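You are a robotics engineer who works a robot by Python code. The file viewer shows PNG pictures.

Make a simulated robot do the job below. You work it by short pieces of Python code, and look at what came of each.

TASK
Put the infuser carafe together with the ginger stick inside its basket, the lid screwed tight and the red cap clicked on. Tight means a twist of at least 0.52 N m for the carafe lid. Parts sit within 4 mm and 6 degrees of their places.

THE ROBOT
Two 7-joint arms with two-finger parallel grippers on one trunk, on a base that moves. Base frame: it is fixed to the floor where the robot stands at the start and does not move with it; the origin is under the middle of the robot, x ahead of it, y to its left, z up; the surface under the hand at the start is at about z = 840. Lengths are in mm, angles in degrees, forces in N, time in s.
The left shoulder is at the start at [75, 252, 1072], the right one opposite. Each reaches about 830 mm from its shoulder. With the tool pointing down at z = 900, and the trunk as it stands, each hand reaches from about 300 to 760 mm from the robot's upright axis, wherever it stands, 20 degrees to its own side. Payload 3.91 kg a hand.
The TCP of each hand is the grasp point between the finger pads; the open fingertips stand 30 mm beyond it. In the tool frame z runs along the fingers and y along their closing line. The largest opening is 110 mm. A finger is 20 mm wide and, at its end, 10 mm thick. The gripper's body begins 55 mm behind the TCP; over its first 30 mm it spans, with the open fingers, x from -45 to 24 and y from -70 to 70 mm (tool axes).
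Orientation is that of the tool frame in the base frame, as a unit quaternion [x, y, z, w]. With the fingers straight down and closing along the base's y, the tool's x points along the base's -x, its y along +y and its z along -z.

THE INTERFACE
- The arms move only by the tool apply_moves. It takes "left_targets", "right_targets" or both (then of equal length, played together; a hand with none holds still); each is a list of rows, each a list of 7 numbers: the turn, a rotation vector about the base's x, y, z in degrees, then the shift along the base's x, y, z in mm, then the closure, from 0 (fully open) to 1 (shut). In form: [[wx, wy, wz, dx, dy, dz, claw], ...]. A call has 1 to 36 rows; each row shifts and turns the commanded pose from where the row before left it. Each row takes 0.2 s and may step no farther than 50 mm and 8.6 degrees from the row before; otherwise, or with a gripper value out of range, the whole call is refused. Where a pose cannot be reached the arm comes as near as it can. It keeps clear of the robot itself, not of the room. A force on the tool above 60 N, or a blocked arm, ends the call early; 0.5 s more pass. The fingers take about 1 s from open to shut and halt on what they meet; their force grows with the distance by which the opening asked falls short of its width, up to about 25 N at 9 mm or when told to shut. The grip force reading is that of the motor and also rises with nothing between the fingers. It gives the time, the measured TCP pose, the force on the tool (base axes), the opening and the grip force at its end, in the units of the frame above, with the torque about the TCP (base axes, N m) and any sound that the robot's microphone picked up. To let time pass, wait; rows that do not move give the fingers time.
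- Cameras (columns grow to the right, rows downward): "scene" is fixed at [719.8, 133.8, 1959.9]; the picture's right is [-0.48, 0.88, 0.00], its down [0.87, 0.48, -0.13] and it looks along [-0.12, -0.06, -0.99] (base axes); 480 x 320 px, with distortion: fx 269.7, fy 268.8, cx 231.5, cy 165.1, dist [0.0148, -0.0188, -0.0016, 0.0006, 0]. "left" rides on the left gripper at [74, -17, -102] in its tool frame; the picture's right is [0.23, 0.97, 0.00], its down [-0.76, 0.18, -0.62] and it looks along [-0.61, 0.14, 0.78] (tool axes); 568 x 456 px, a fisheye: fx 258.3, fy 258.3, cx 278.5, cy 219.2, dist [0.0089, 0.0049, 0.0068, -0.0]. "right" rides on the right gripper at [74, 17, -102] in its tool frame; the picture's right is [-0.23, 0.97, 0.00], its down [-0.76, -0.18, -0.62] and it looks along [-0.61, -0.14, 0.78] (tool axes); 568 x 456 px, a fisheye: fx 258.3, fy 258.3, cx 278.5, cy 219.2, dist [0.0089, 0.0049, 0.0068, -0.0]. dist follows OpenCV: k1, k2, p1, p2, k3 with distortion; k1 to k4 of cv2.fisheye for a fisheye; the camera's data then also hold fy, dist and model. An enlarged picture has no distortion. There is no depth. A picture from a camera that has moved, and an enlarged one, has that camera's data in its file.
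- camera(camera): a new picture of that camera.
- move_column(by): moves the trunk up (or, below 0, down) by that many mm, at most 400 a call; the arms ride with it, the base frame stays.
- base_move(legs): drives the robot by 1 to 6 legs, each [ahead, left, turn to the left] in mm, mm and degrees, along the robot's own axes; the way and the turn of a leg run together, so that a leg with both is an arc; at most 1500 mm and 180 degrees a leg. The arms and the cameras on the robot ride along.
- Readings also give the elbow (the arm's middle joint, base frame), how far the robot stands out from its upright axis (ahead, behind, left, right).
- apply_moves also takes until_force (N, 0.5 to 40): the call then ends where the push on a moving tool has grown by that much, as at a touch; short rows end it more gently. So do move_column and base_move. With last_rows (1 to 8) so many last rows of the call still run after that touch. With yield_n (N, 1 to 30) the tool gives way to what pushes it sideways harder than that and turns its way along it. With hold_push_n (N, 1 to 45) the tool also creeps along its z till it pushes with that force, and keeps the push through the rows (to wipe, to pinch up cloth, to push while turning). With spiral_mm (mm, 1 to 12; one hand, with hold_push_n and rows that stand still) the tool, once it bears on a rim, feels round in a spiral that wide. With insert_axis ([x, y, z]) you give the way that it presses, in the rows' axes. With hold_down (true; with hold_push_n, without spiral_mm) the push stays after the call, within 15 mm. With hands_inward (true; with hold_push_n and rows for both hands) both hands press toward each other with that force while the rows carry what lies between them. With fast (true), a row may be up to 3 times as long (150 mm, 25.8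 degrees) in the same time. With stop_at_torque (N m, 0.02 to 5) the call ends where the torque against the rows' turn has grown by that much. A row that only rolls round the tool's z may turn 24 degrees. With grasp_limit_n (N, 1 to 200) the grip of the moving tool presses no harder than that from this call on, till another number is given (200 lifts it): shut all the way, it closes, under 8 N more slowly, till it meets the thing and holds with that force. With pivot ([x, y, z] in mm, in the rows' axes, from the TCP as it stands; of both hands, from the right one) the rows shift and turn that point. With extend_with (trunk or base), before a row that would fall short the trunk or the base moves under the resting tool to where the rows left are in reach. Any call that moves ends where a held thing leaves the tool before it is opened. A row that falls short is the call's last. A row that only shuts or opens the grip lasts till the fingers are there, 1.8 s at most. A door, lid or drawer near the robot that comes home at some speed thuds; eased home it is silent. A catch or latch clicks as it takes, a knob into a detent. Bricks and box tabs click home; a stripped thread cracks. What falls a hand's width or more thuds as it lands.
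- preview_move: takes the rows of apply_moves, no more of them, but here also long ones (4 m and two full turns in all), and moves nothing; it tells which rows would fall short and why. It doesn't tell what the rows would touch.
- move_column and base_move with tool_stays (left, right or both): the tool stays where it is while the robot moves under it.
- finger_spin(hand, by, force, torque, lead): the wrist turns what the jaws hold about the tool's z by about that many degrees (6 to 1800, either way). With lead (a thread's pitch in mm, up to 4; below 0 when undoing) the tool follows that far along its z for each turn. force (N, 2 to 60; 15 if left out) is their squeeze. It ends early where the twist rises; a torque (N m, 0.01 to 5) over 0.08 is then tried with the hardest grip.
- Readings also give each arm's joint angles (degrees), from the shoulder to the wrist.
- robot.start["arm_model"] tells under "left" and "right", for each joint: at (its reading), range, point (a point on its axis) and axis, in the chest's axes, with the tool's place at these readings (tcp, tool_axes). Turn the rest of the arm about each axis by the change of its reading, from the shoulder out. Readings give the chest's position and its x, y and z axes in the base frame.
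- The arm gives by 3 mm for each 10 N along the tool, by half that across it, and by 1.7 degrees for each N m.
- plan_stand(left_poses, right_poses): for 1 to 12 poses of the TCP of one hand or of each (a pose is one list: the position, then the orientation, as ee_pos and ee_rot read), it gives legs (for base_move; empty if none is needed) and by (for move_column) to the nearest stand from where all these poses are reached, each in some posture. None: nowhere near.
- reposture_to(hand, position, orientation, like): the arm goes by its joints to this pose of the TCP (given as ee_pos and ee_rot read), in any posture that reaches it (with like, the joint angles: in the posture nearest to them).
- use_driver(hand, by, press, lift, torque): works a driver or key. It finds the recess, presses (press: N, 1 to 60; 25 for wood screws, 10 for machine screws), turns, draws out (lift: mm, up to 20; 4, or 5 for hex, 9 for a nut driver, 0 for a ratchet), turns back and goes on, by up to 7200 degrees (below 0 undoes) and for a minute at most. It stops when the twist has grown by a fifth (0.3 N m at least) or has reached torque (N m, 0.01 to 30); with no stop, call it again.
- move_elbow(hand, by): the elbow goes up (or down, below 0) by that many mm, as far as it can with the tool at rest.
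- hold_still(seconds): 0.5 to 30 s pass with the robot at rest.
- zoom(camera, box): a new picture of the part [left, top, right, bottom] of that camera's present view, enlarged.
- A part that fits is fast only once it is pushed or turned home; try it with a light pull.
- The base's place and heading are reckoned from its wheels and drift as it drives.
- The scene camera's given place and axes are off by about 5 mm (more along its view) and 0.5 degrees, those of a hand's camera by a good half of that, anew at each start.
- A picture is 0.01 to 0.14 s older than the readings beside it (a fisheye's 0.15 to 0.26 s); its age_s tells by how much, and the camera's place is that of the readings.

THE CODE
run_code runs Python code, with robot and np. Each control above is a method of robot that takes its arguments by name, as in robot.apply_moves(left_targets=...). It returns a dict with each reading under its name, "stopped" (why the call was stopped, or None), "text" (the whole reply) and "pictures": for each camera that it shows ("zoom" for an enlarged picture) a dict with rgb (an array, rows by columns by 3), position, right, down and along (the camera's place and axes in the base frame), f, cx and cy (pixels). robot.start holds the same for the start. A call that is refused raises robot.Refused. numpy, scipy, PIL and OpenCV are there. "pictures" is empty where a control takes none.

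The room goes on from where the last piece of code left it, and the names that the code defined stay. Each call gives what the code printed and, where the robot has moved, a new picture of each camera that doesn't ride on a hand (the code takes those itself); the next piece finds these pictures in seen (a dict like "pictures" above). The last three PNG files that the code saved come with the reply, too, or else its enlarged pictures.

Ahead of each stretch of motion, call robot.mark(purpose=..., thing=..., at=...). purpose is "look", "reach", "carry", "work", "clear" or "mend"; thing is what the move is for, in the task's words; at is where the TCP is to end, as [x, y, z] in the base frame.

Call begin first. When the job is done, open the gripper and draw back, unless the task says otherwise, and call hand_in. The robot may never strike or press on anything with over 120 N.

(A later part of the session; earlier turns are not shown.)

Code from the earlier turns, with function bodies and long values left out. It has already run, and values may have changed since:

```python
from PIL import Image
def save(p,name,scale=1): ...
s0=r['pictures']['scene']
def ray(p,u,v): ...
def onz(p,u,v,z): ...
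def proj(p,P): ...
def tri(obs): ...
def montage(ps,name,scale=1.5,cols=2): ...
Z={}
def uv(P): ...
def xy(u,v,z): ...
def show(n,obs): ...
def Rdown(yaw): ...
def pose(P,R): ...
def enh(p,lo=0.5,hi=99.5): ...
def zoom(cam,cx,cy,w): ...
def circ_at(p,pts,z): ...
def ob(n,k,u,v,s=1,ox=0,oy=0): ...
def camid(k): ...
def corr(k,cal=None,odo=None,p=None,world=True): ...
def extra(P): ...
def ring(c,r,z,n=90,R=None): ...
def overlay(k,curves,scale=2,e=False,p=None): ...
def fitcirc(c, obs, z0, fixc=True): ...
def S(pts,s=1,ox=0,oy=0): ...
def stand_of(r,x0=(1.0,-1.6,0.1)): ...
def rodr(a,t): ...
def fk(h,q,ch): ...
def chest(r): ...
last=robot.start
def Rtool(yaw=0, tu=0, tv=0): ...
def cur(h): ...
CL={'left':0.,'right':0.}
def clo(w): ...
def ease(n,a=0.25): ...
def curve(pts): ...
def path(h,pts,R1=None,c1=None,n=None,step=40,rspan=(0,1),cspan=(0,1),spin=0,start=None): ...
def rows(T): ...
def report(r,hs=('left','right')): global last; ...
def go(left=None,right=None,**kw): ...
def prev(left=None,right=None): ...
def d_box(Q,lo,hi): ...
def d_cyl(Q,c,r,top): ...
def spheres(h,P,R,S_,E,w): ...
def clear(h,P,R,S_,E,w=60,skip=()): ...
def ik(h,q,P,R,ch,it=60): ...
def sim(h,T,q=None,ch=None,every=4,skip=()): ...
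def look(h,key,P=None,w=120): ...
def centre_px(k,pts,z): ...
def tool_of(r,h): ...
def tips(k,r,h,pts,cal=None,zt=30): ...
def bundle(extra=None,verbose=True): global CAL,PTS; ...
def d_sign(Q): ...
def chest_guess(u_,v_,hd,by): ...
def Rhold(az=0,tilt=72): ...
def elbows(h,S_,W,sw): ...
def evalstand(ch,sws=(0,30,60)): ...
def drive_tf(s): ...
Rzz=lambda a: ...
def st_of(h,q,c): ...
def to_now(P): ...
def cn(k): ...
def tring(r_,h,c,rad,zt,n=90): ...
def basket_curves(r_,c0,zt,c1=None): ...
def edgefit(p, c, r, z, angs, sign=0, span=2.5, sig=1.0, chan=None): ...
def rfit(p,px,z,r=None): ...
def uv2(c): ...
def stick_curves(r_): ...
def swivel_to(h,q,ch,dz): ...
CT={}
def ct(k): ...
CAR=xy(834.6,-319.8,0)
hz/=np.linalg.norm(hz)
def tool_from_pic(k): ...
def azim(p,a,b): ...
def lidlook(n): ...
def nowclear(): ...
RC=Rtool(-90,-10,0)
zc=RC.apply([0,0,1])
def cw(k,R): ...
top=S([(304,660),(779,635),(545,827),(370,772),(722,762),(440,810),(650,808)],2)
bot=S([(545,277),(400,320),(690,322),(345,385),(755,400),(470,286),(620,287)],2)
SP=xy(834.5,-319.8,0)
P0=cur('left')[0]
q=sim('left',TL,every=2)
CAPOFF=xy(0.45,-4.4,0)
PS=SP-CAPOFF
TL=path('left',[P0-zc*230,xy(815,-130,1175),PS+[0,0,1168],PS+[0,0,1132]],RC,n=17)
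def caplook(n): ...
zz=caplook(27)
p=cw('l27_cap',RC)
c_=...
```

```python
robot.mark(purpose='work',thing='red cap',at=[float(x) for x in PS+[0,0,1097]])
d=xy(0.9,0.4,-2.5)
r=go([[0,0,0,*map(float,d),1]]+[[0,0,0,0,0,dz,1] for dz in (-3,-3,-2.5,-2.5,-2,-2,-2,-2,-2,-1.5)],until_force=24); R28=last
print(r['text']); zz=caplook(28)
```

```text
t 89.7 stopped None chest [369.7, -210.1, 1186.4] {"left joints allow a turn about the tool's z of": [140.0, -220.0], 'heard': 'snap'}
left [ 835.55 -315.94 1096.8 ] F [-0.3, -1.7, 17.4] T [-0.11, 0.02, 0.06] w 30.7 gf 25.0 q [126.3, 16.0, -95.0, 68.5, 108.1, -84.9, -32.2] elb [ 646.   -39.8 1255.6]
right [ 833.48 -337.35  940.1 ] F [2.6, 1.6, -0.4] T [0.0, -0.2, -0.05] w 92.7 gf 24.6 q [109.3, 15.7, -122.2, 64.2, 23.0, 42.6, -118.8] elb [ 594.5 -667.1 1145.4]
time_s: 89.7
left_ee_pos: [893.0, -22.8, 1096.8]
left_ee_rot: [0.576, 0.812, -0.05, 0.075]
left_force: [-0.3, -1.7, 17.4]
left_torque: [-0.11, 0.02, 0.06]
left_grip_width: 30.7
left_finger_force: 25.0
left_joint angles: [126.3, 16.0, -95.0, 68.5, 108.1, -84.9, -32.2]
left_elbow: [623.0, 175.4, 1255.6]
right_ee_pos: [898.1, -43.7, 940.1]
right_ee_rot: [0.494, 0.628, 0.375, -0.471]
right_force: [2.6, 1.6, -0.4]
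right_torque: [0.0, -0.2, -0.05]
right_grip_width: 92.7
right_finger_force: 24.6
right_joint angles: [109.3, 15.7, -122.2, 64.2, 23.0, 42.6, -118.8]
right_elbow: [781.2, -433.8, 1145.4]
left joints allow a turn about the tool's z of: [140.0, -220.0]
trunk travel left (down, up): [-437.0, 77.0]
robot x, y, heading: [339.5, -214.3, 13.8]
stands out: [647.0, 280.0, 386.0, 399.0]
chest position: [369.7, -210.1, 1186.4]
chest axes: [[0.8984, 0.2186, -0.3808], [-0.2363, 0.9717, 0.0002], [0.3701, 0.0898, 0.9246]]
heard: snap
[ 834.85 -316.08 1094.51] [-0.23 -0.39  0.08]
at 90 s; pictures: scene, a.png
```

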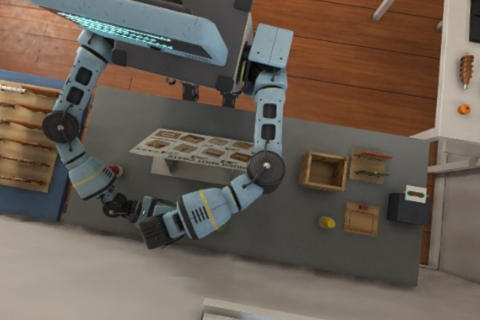

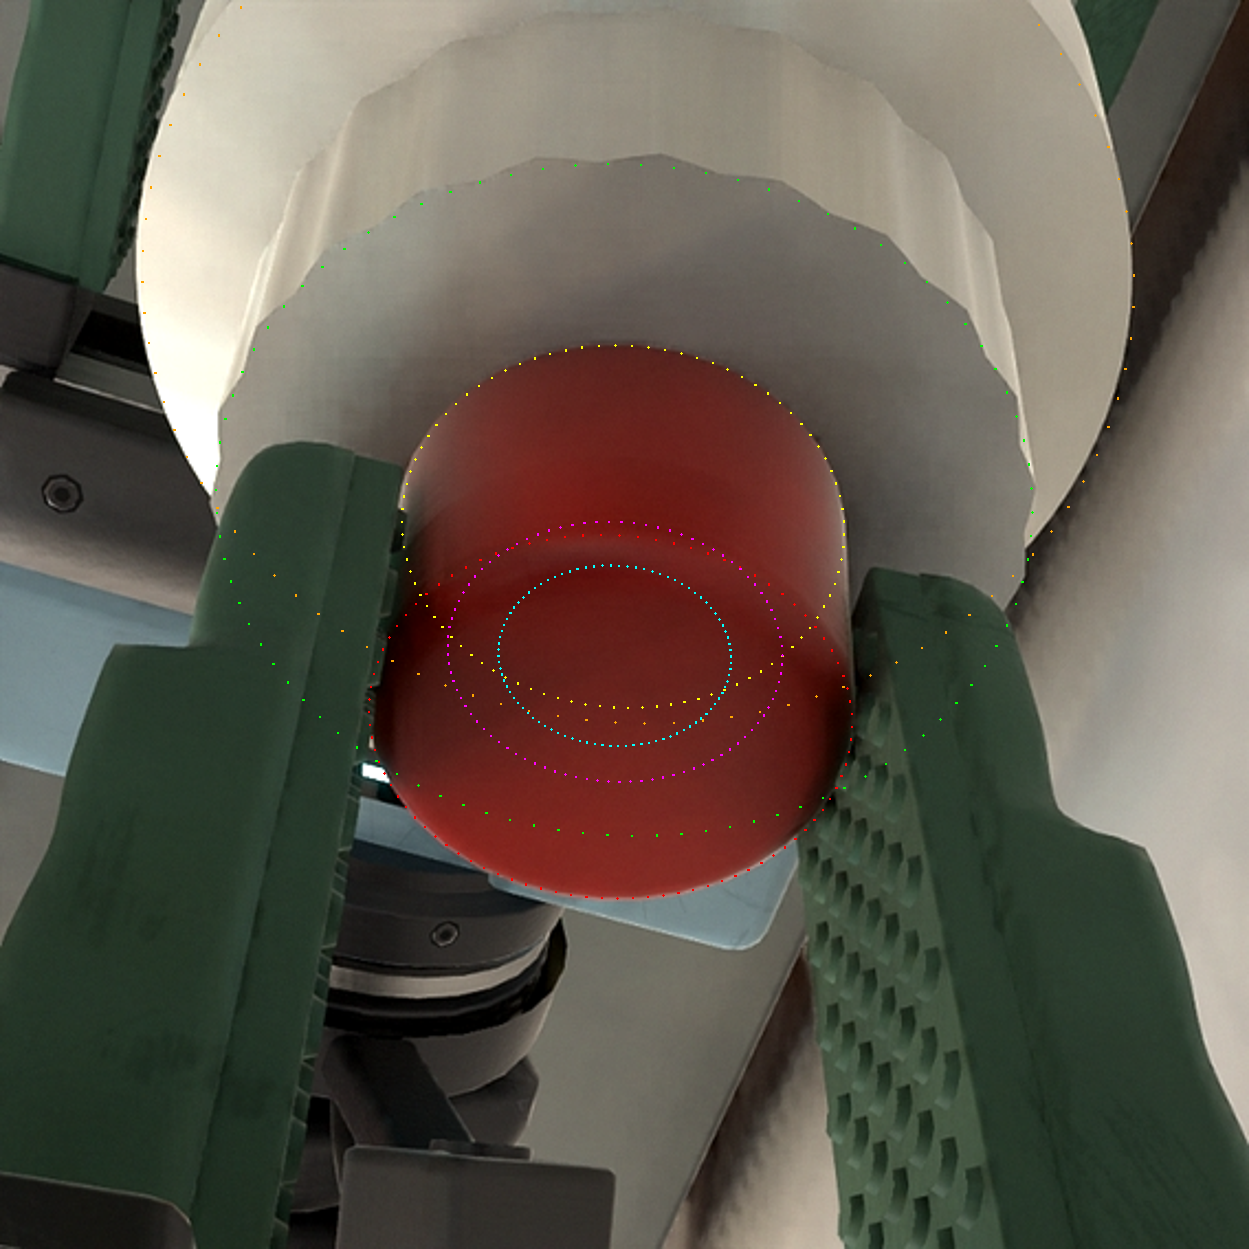

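```python
r=go([[0,0,0,0,0,dz,1] for dz in (3.5,4,2.5,1,0,0)]); R29=last
zz=caplook(29)
```

```text
t 91.0 stopped None chest [370.7, -209.5, 1185.4] {'left_mean force': [1.08, -1.4, -3.26], 'right_mean force': [-0.84, 0.95, 0.33], "left joints allow a turn about the tool's z of": [140.0, -220.0]}
left [ 835.65 -315.97 1094.6 ] F [0.7, -0.9, -3.1] T [-0.08, -0.02, 0.05] w 30.9 gf 24.9 q [126.4, 16.0, -94.9, 68.5, 108.0, -85.5, -32.0] elb [ 646.   -39.8 1255.6]
right [ 833.52 -336.94  940.3 ] F [-0.2, 1.0, -1.0] T [-0.07, -0.06, -0.02] w 92.7 gf 24.9 q [109.6, 15.9, -122.2, 64.8, 22.9, 42.2, -118.7] elb [ 592.91 -668.03 1144.4 ]
[ 834.93 -315.21 1095.31] [-0.03 -0.12  0.06]
at 91 s; pictures: scene, a.png
```

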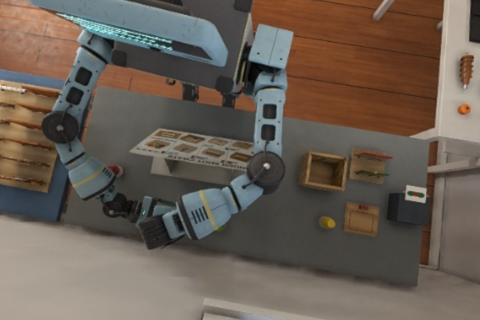

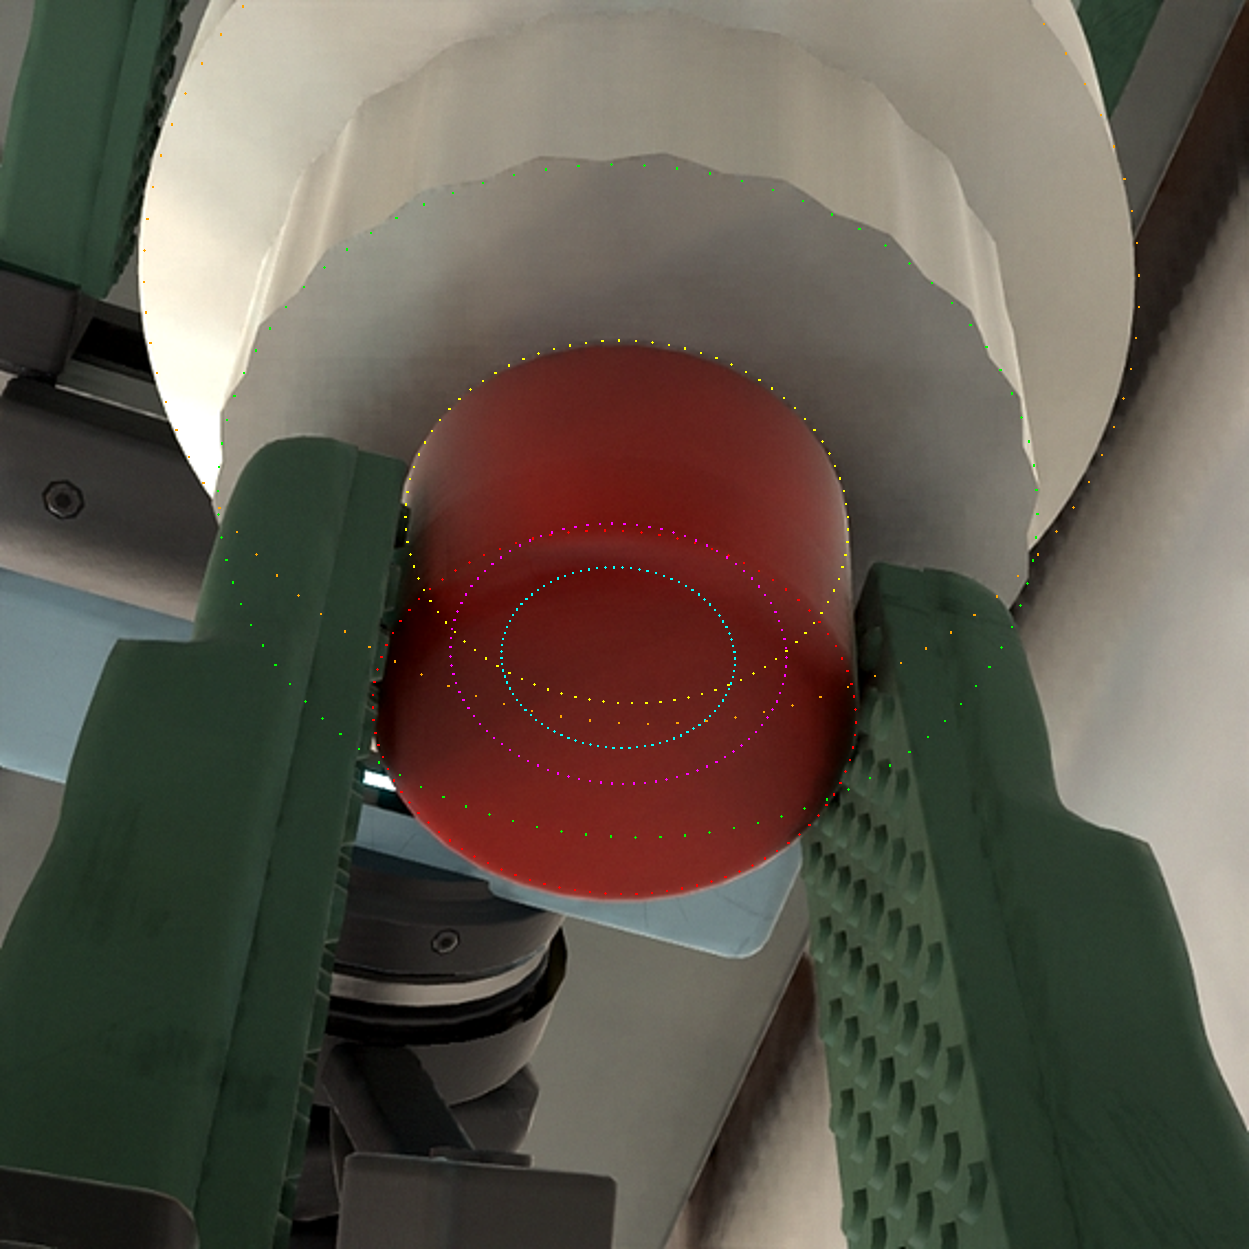

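```python
P0=cur('left')[0]; Pr=cur('right')[0]
EL=xy(800,-150,1210); ER=xy(815,-480,1110)
def mk():
    P0=cur('left')[0]; Pr=cur('right')[0]
    return path('left',[P0-zc*90,EL],None,n=11),path('right',[Pr-hz*55+[0,0,75],ER],None,n=11)
sv=dict(CL); CL.update(left=clo(70),right=0.); TL,TR=mk(); CL.update(sv)
ok=True
for h,T in (('left',TL),('right',TR)):
    q=last[h+'_joint angles']; w=[]
    for P,R,c_ in T:
        q,e=ik(h,q,P,R.as_matrix(),chest(last)); p,r_,pts,ax=fk(h,q,chest(last)); w.append([x for x in clear(h,p,r_,pts[1],pts[3],110) if x[2]!='carafe'][0])
    print(h,min(w)); ok&=min(w)[0]>30
assert ok
robot.mark(purpose='clear',thing='red cap and carafe',at=[float(x) for x in EL])
r=go([[0,0,0,0,0,-1.5,clo(70)],[0]*6+[clo(70)],[0]*6+[clo(70)],[0]*6+[clo(70)]],[[0]*6+[1],[0]*6+[1],[0]*6+[1],[0]*6+[0]])
assert r['left_grip_width']>60 and r['right_grip_width']>107
TL,TR=mk(); r=go(TL,TR); nowclear()
look('right','r30',CAR+[0,0,1040],130); look('left','l30',CAR+[0,0,1030],130); look('left','l30f'); Z['s30']=zoom('scene',168,220,55)
montage([enh(Z['r30']),Z['l30f'],enh(Z['s30'])],'a.png',1.3)
s1=robot.camera(camera='scene')['pictures']['scene']; montage([s0,s1],'b.png',2.2,cols=1)
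```

```text
left (84, 'upper', 'sign')
right (43, 'fore', 'red')
t 92.1 stopped None chest [370.4, -209.5, 1185.5] {'left_mean force': [-0.03, 0.0, 0.29], 'right_mean force': [-0.06, 0.11, -0.77], "left joints allow a turn about the tool's z of": [140.0, -220.0], "right joints allow a turn about the tool's z of": [300.0, -90.0]}
left [ 835.78 -315.91 1094.7 ] F [-0.3, 0.3, -0.9] T [-0.03, 0.02, 0.01] w 69.6 gf 0.1 q [126.4, 15.9, -94.8, 68.4, 108.0, -85.5, -32.0] elb [ 646.   -39.8 1255.6]
right [ 833.67 -337.42  940.4 ] F [-0.3, 0.7, -1.0] T [0.01, 0.02, 0.0] w 109.7 gf 0.0 q [109.4, 15.9, -122.1, 64.5, 22.9, 42.5, -118.9] elb [ 592.91 -668.03 1144.4 ]
t 94.8 stopped None chest [371.4, -208.1, 1183.8] {"left joints allow a turn about the tool's z of": [130.0, -230.0], "right joints allow a turn about the tool's z of": [290.0, -110.0]}
left [ 800.81 -148.52 1209.9 ] F [0.1, 0.3, 0.4] T [0.03, 0.0, -0.01] w 69.6 gf 0.1 q [138.1, 38.8, -91.3, 81.1, 114.2, -99.5, -38.0] elb [ 591.17   89.82 1296.3 ]
right [ 814.41 -479.3  1109.9 ] F [0.6, 0.2, 0.7] T [0.01, -0.02, 0.0] w 109.7 gf 0.0 q [132.2, 37.0, -125.8, 80.1, 15.2, 52.5, -103.0] elb [ 526.14 -777.32 1254.8 ]
left [(143, 'fing', 'sign'), (156, 'upper', 'sign'), (172, 'fore', 'sign')]
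right [(109, 'fing', 'sign'), (125, 'body', 'sign'), (140, 'fing', 'strut')]
at 95 s; pictures: scene, a.png, b.png
```

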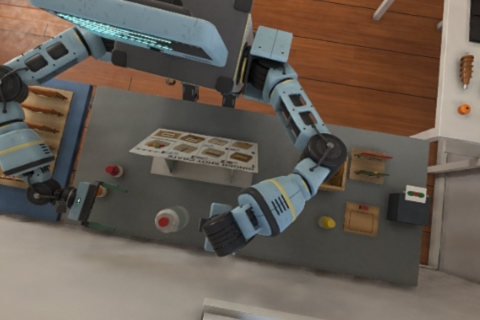

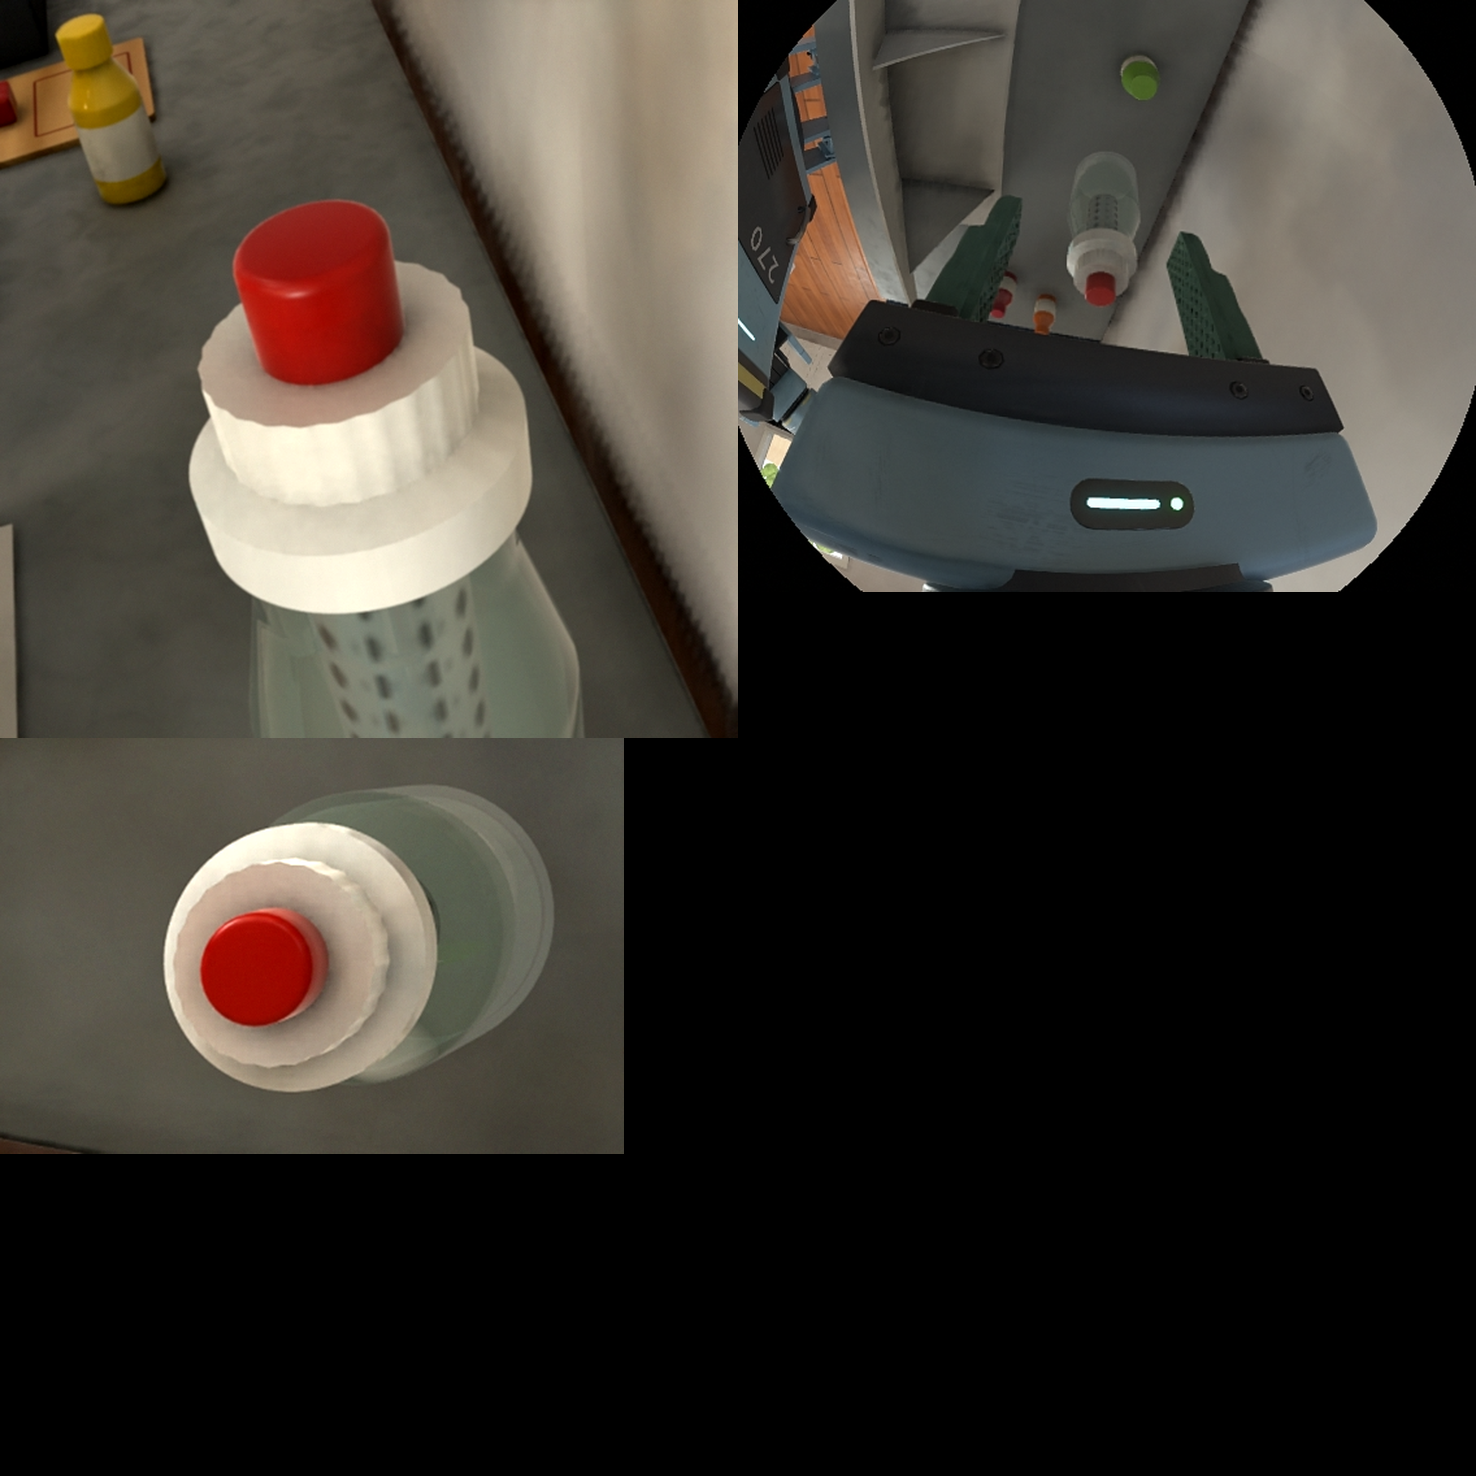

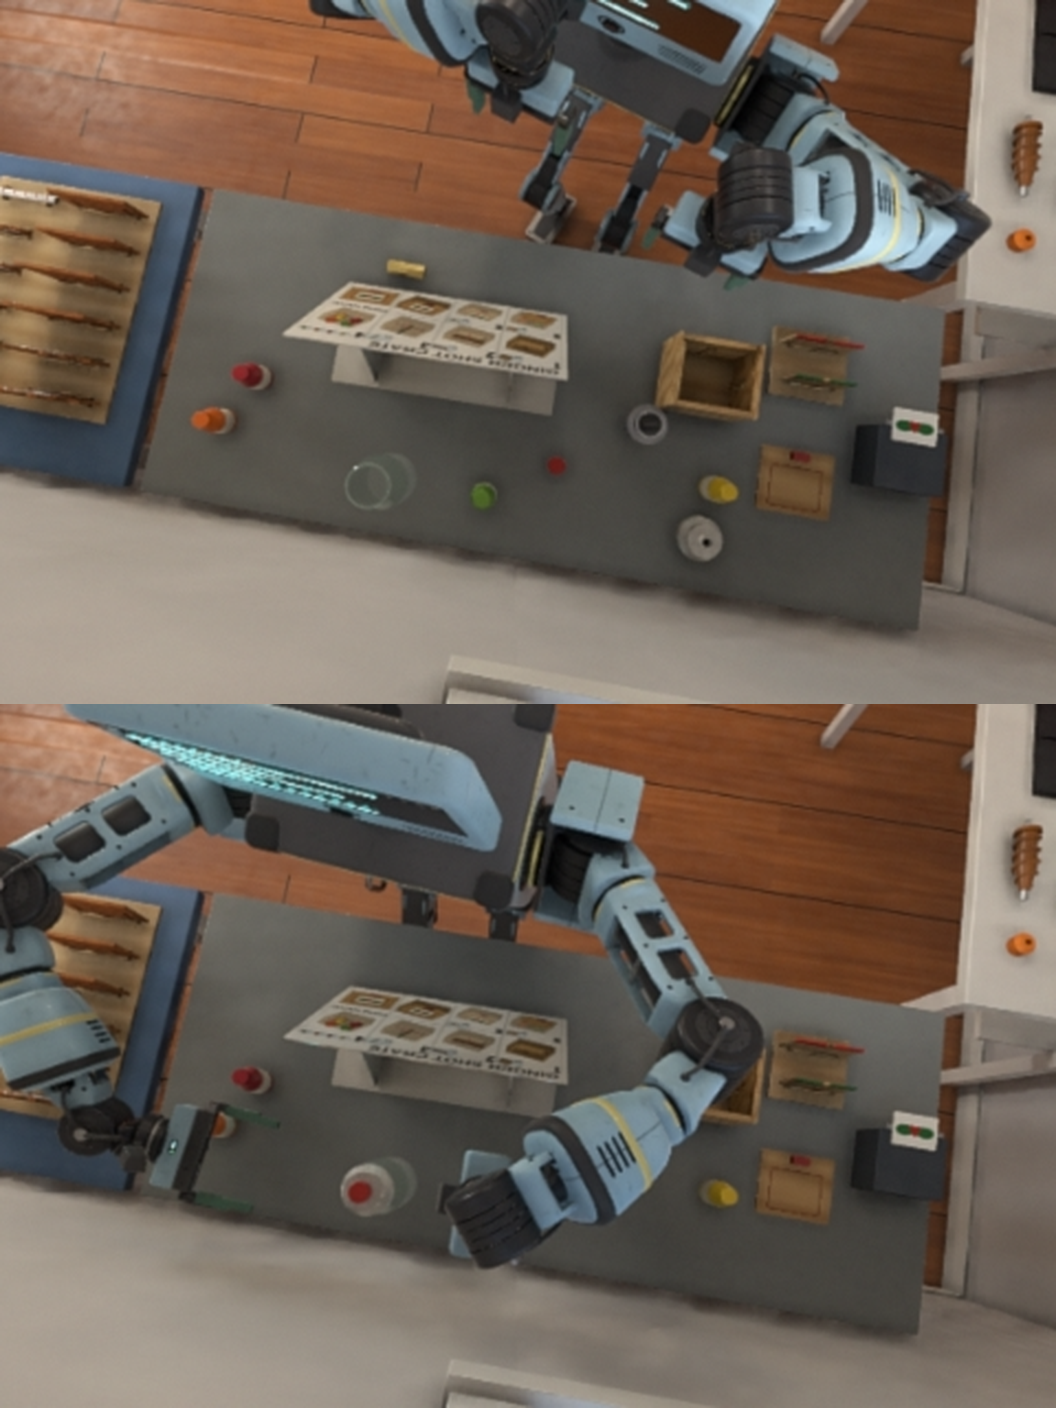

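Request:
hand_in()

```text
Handed in.
```

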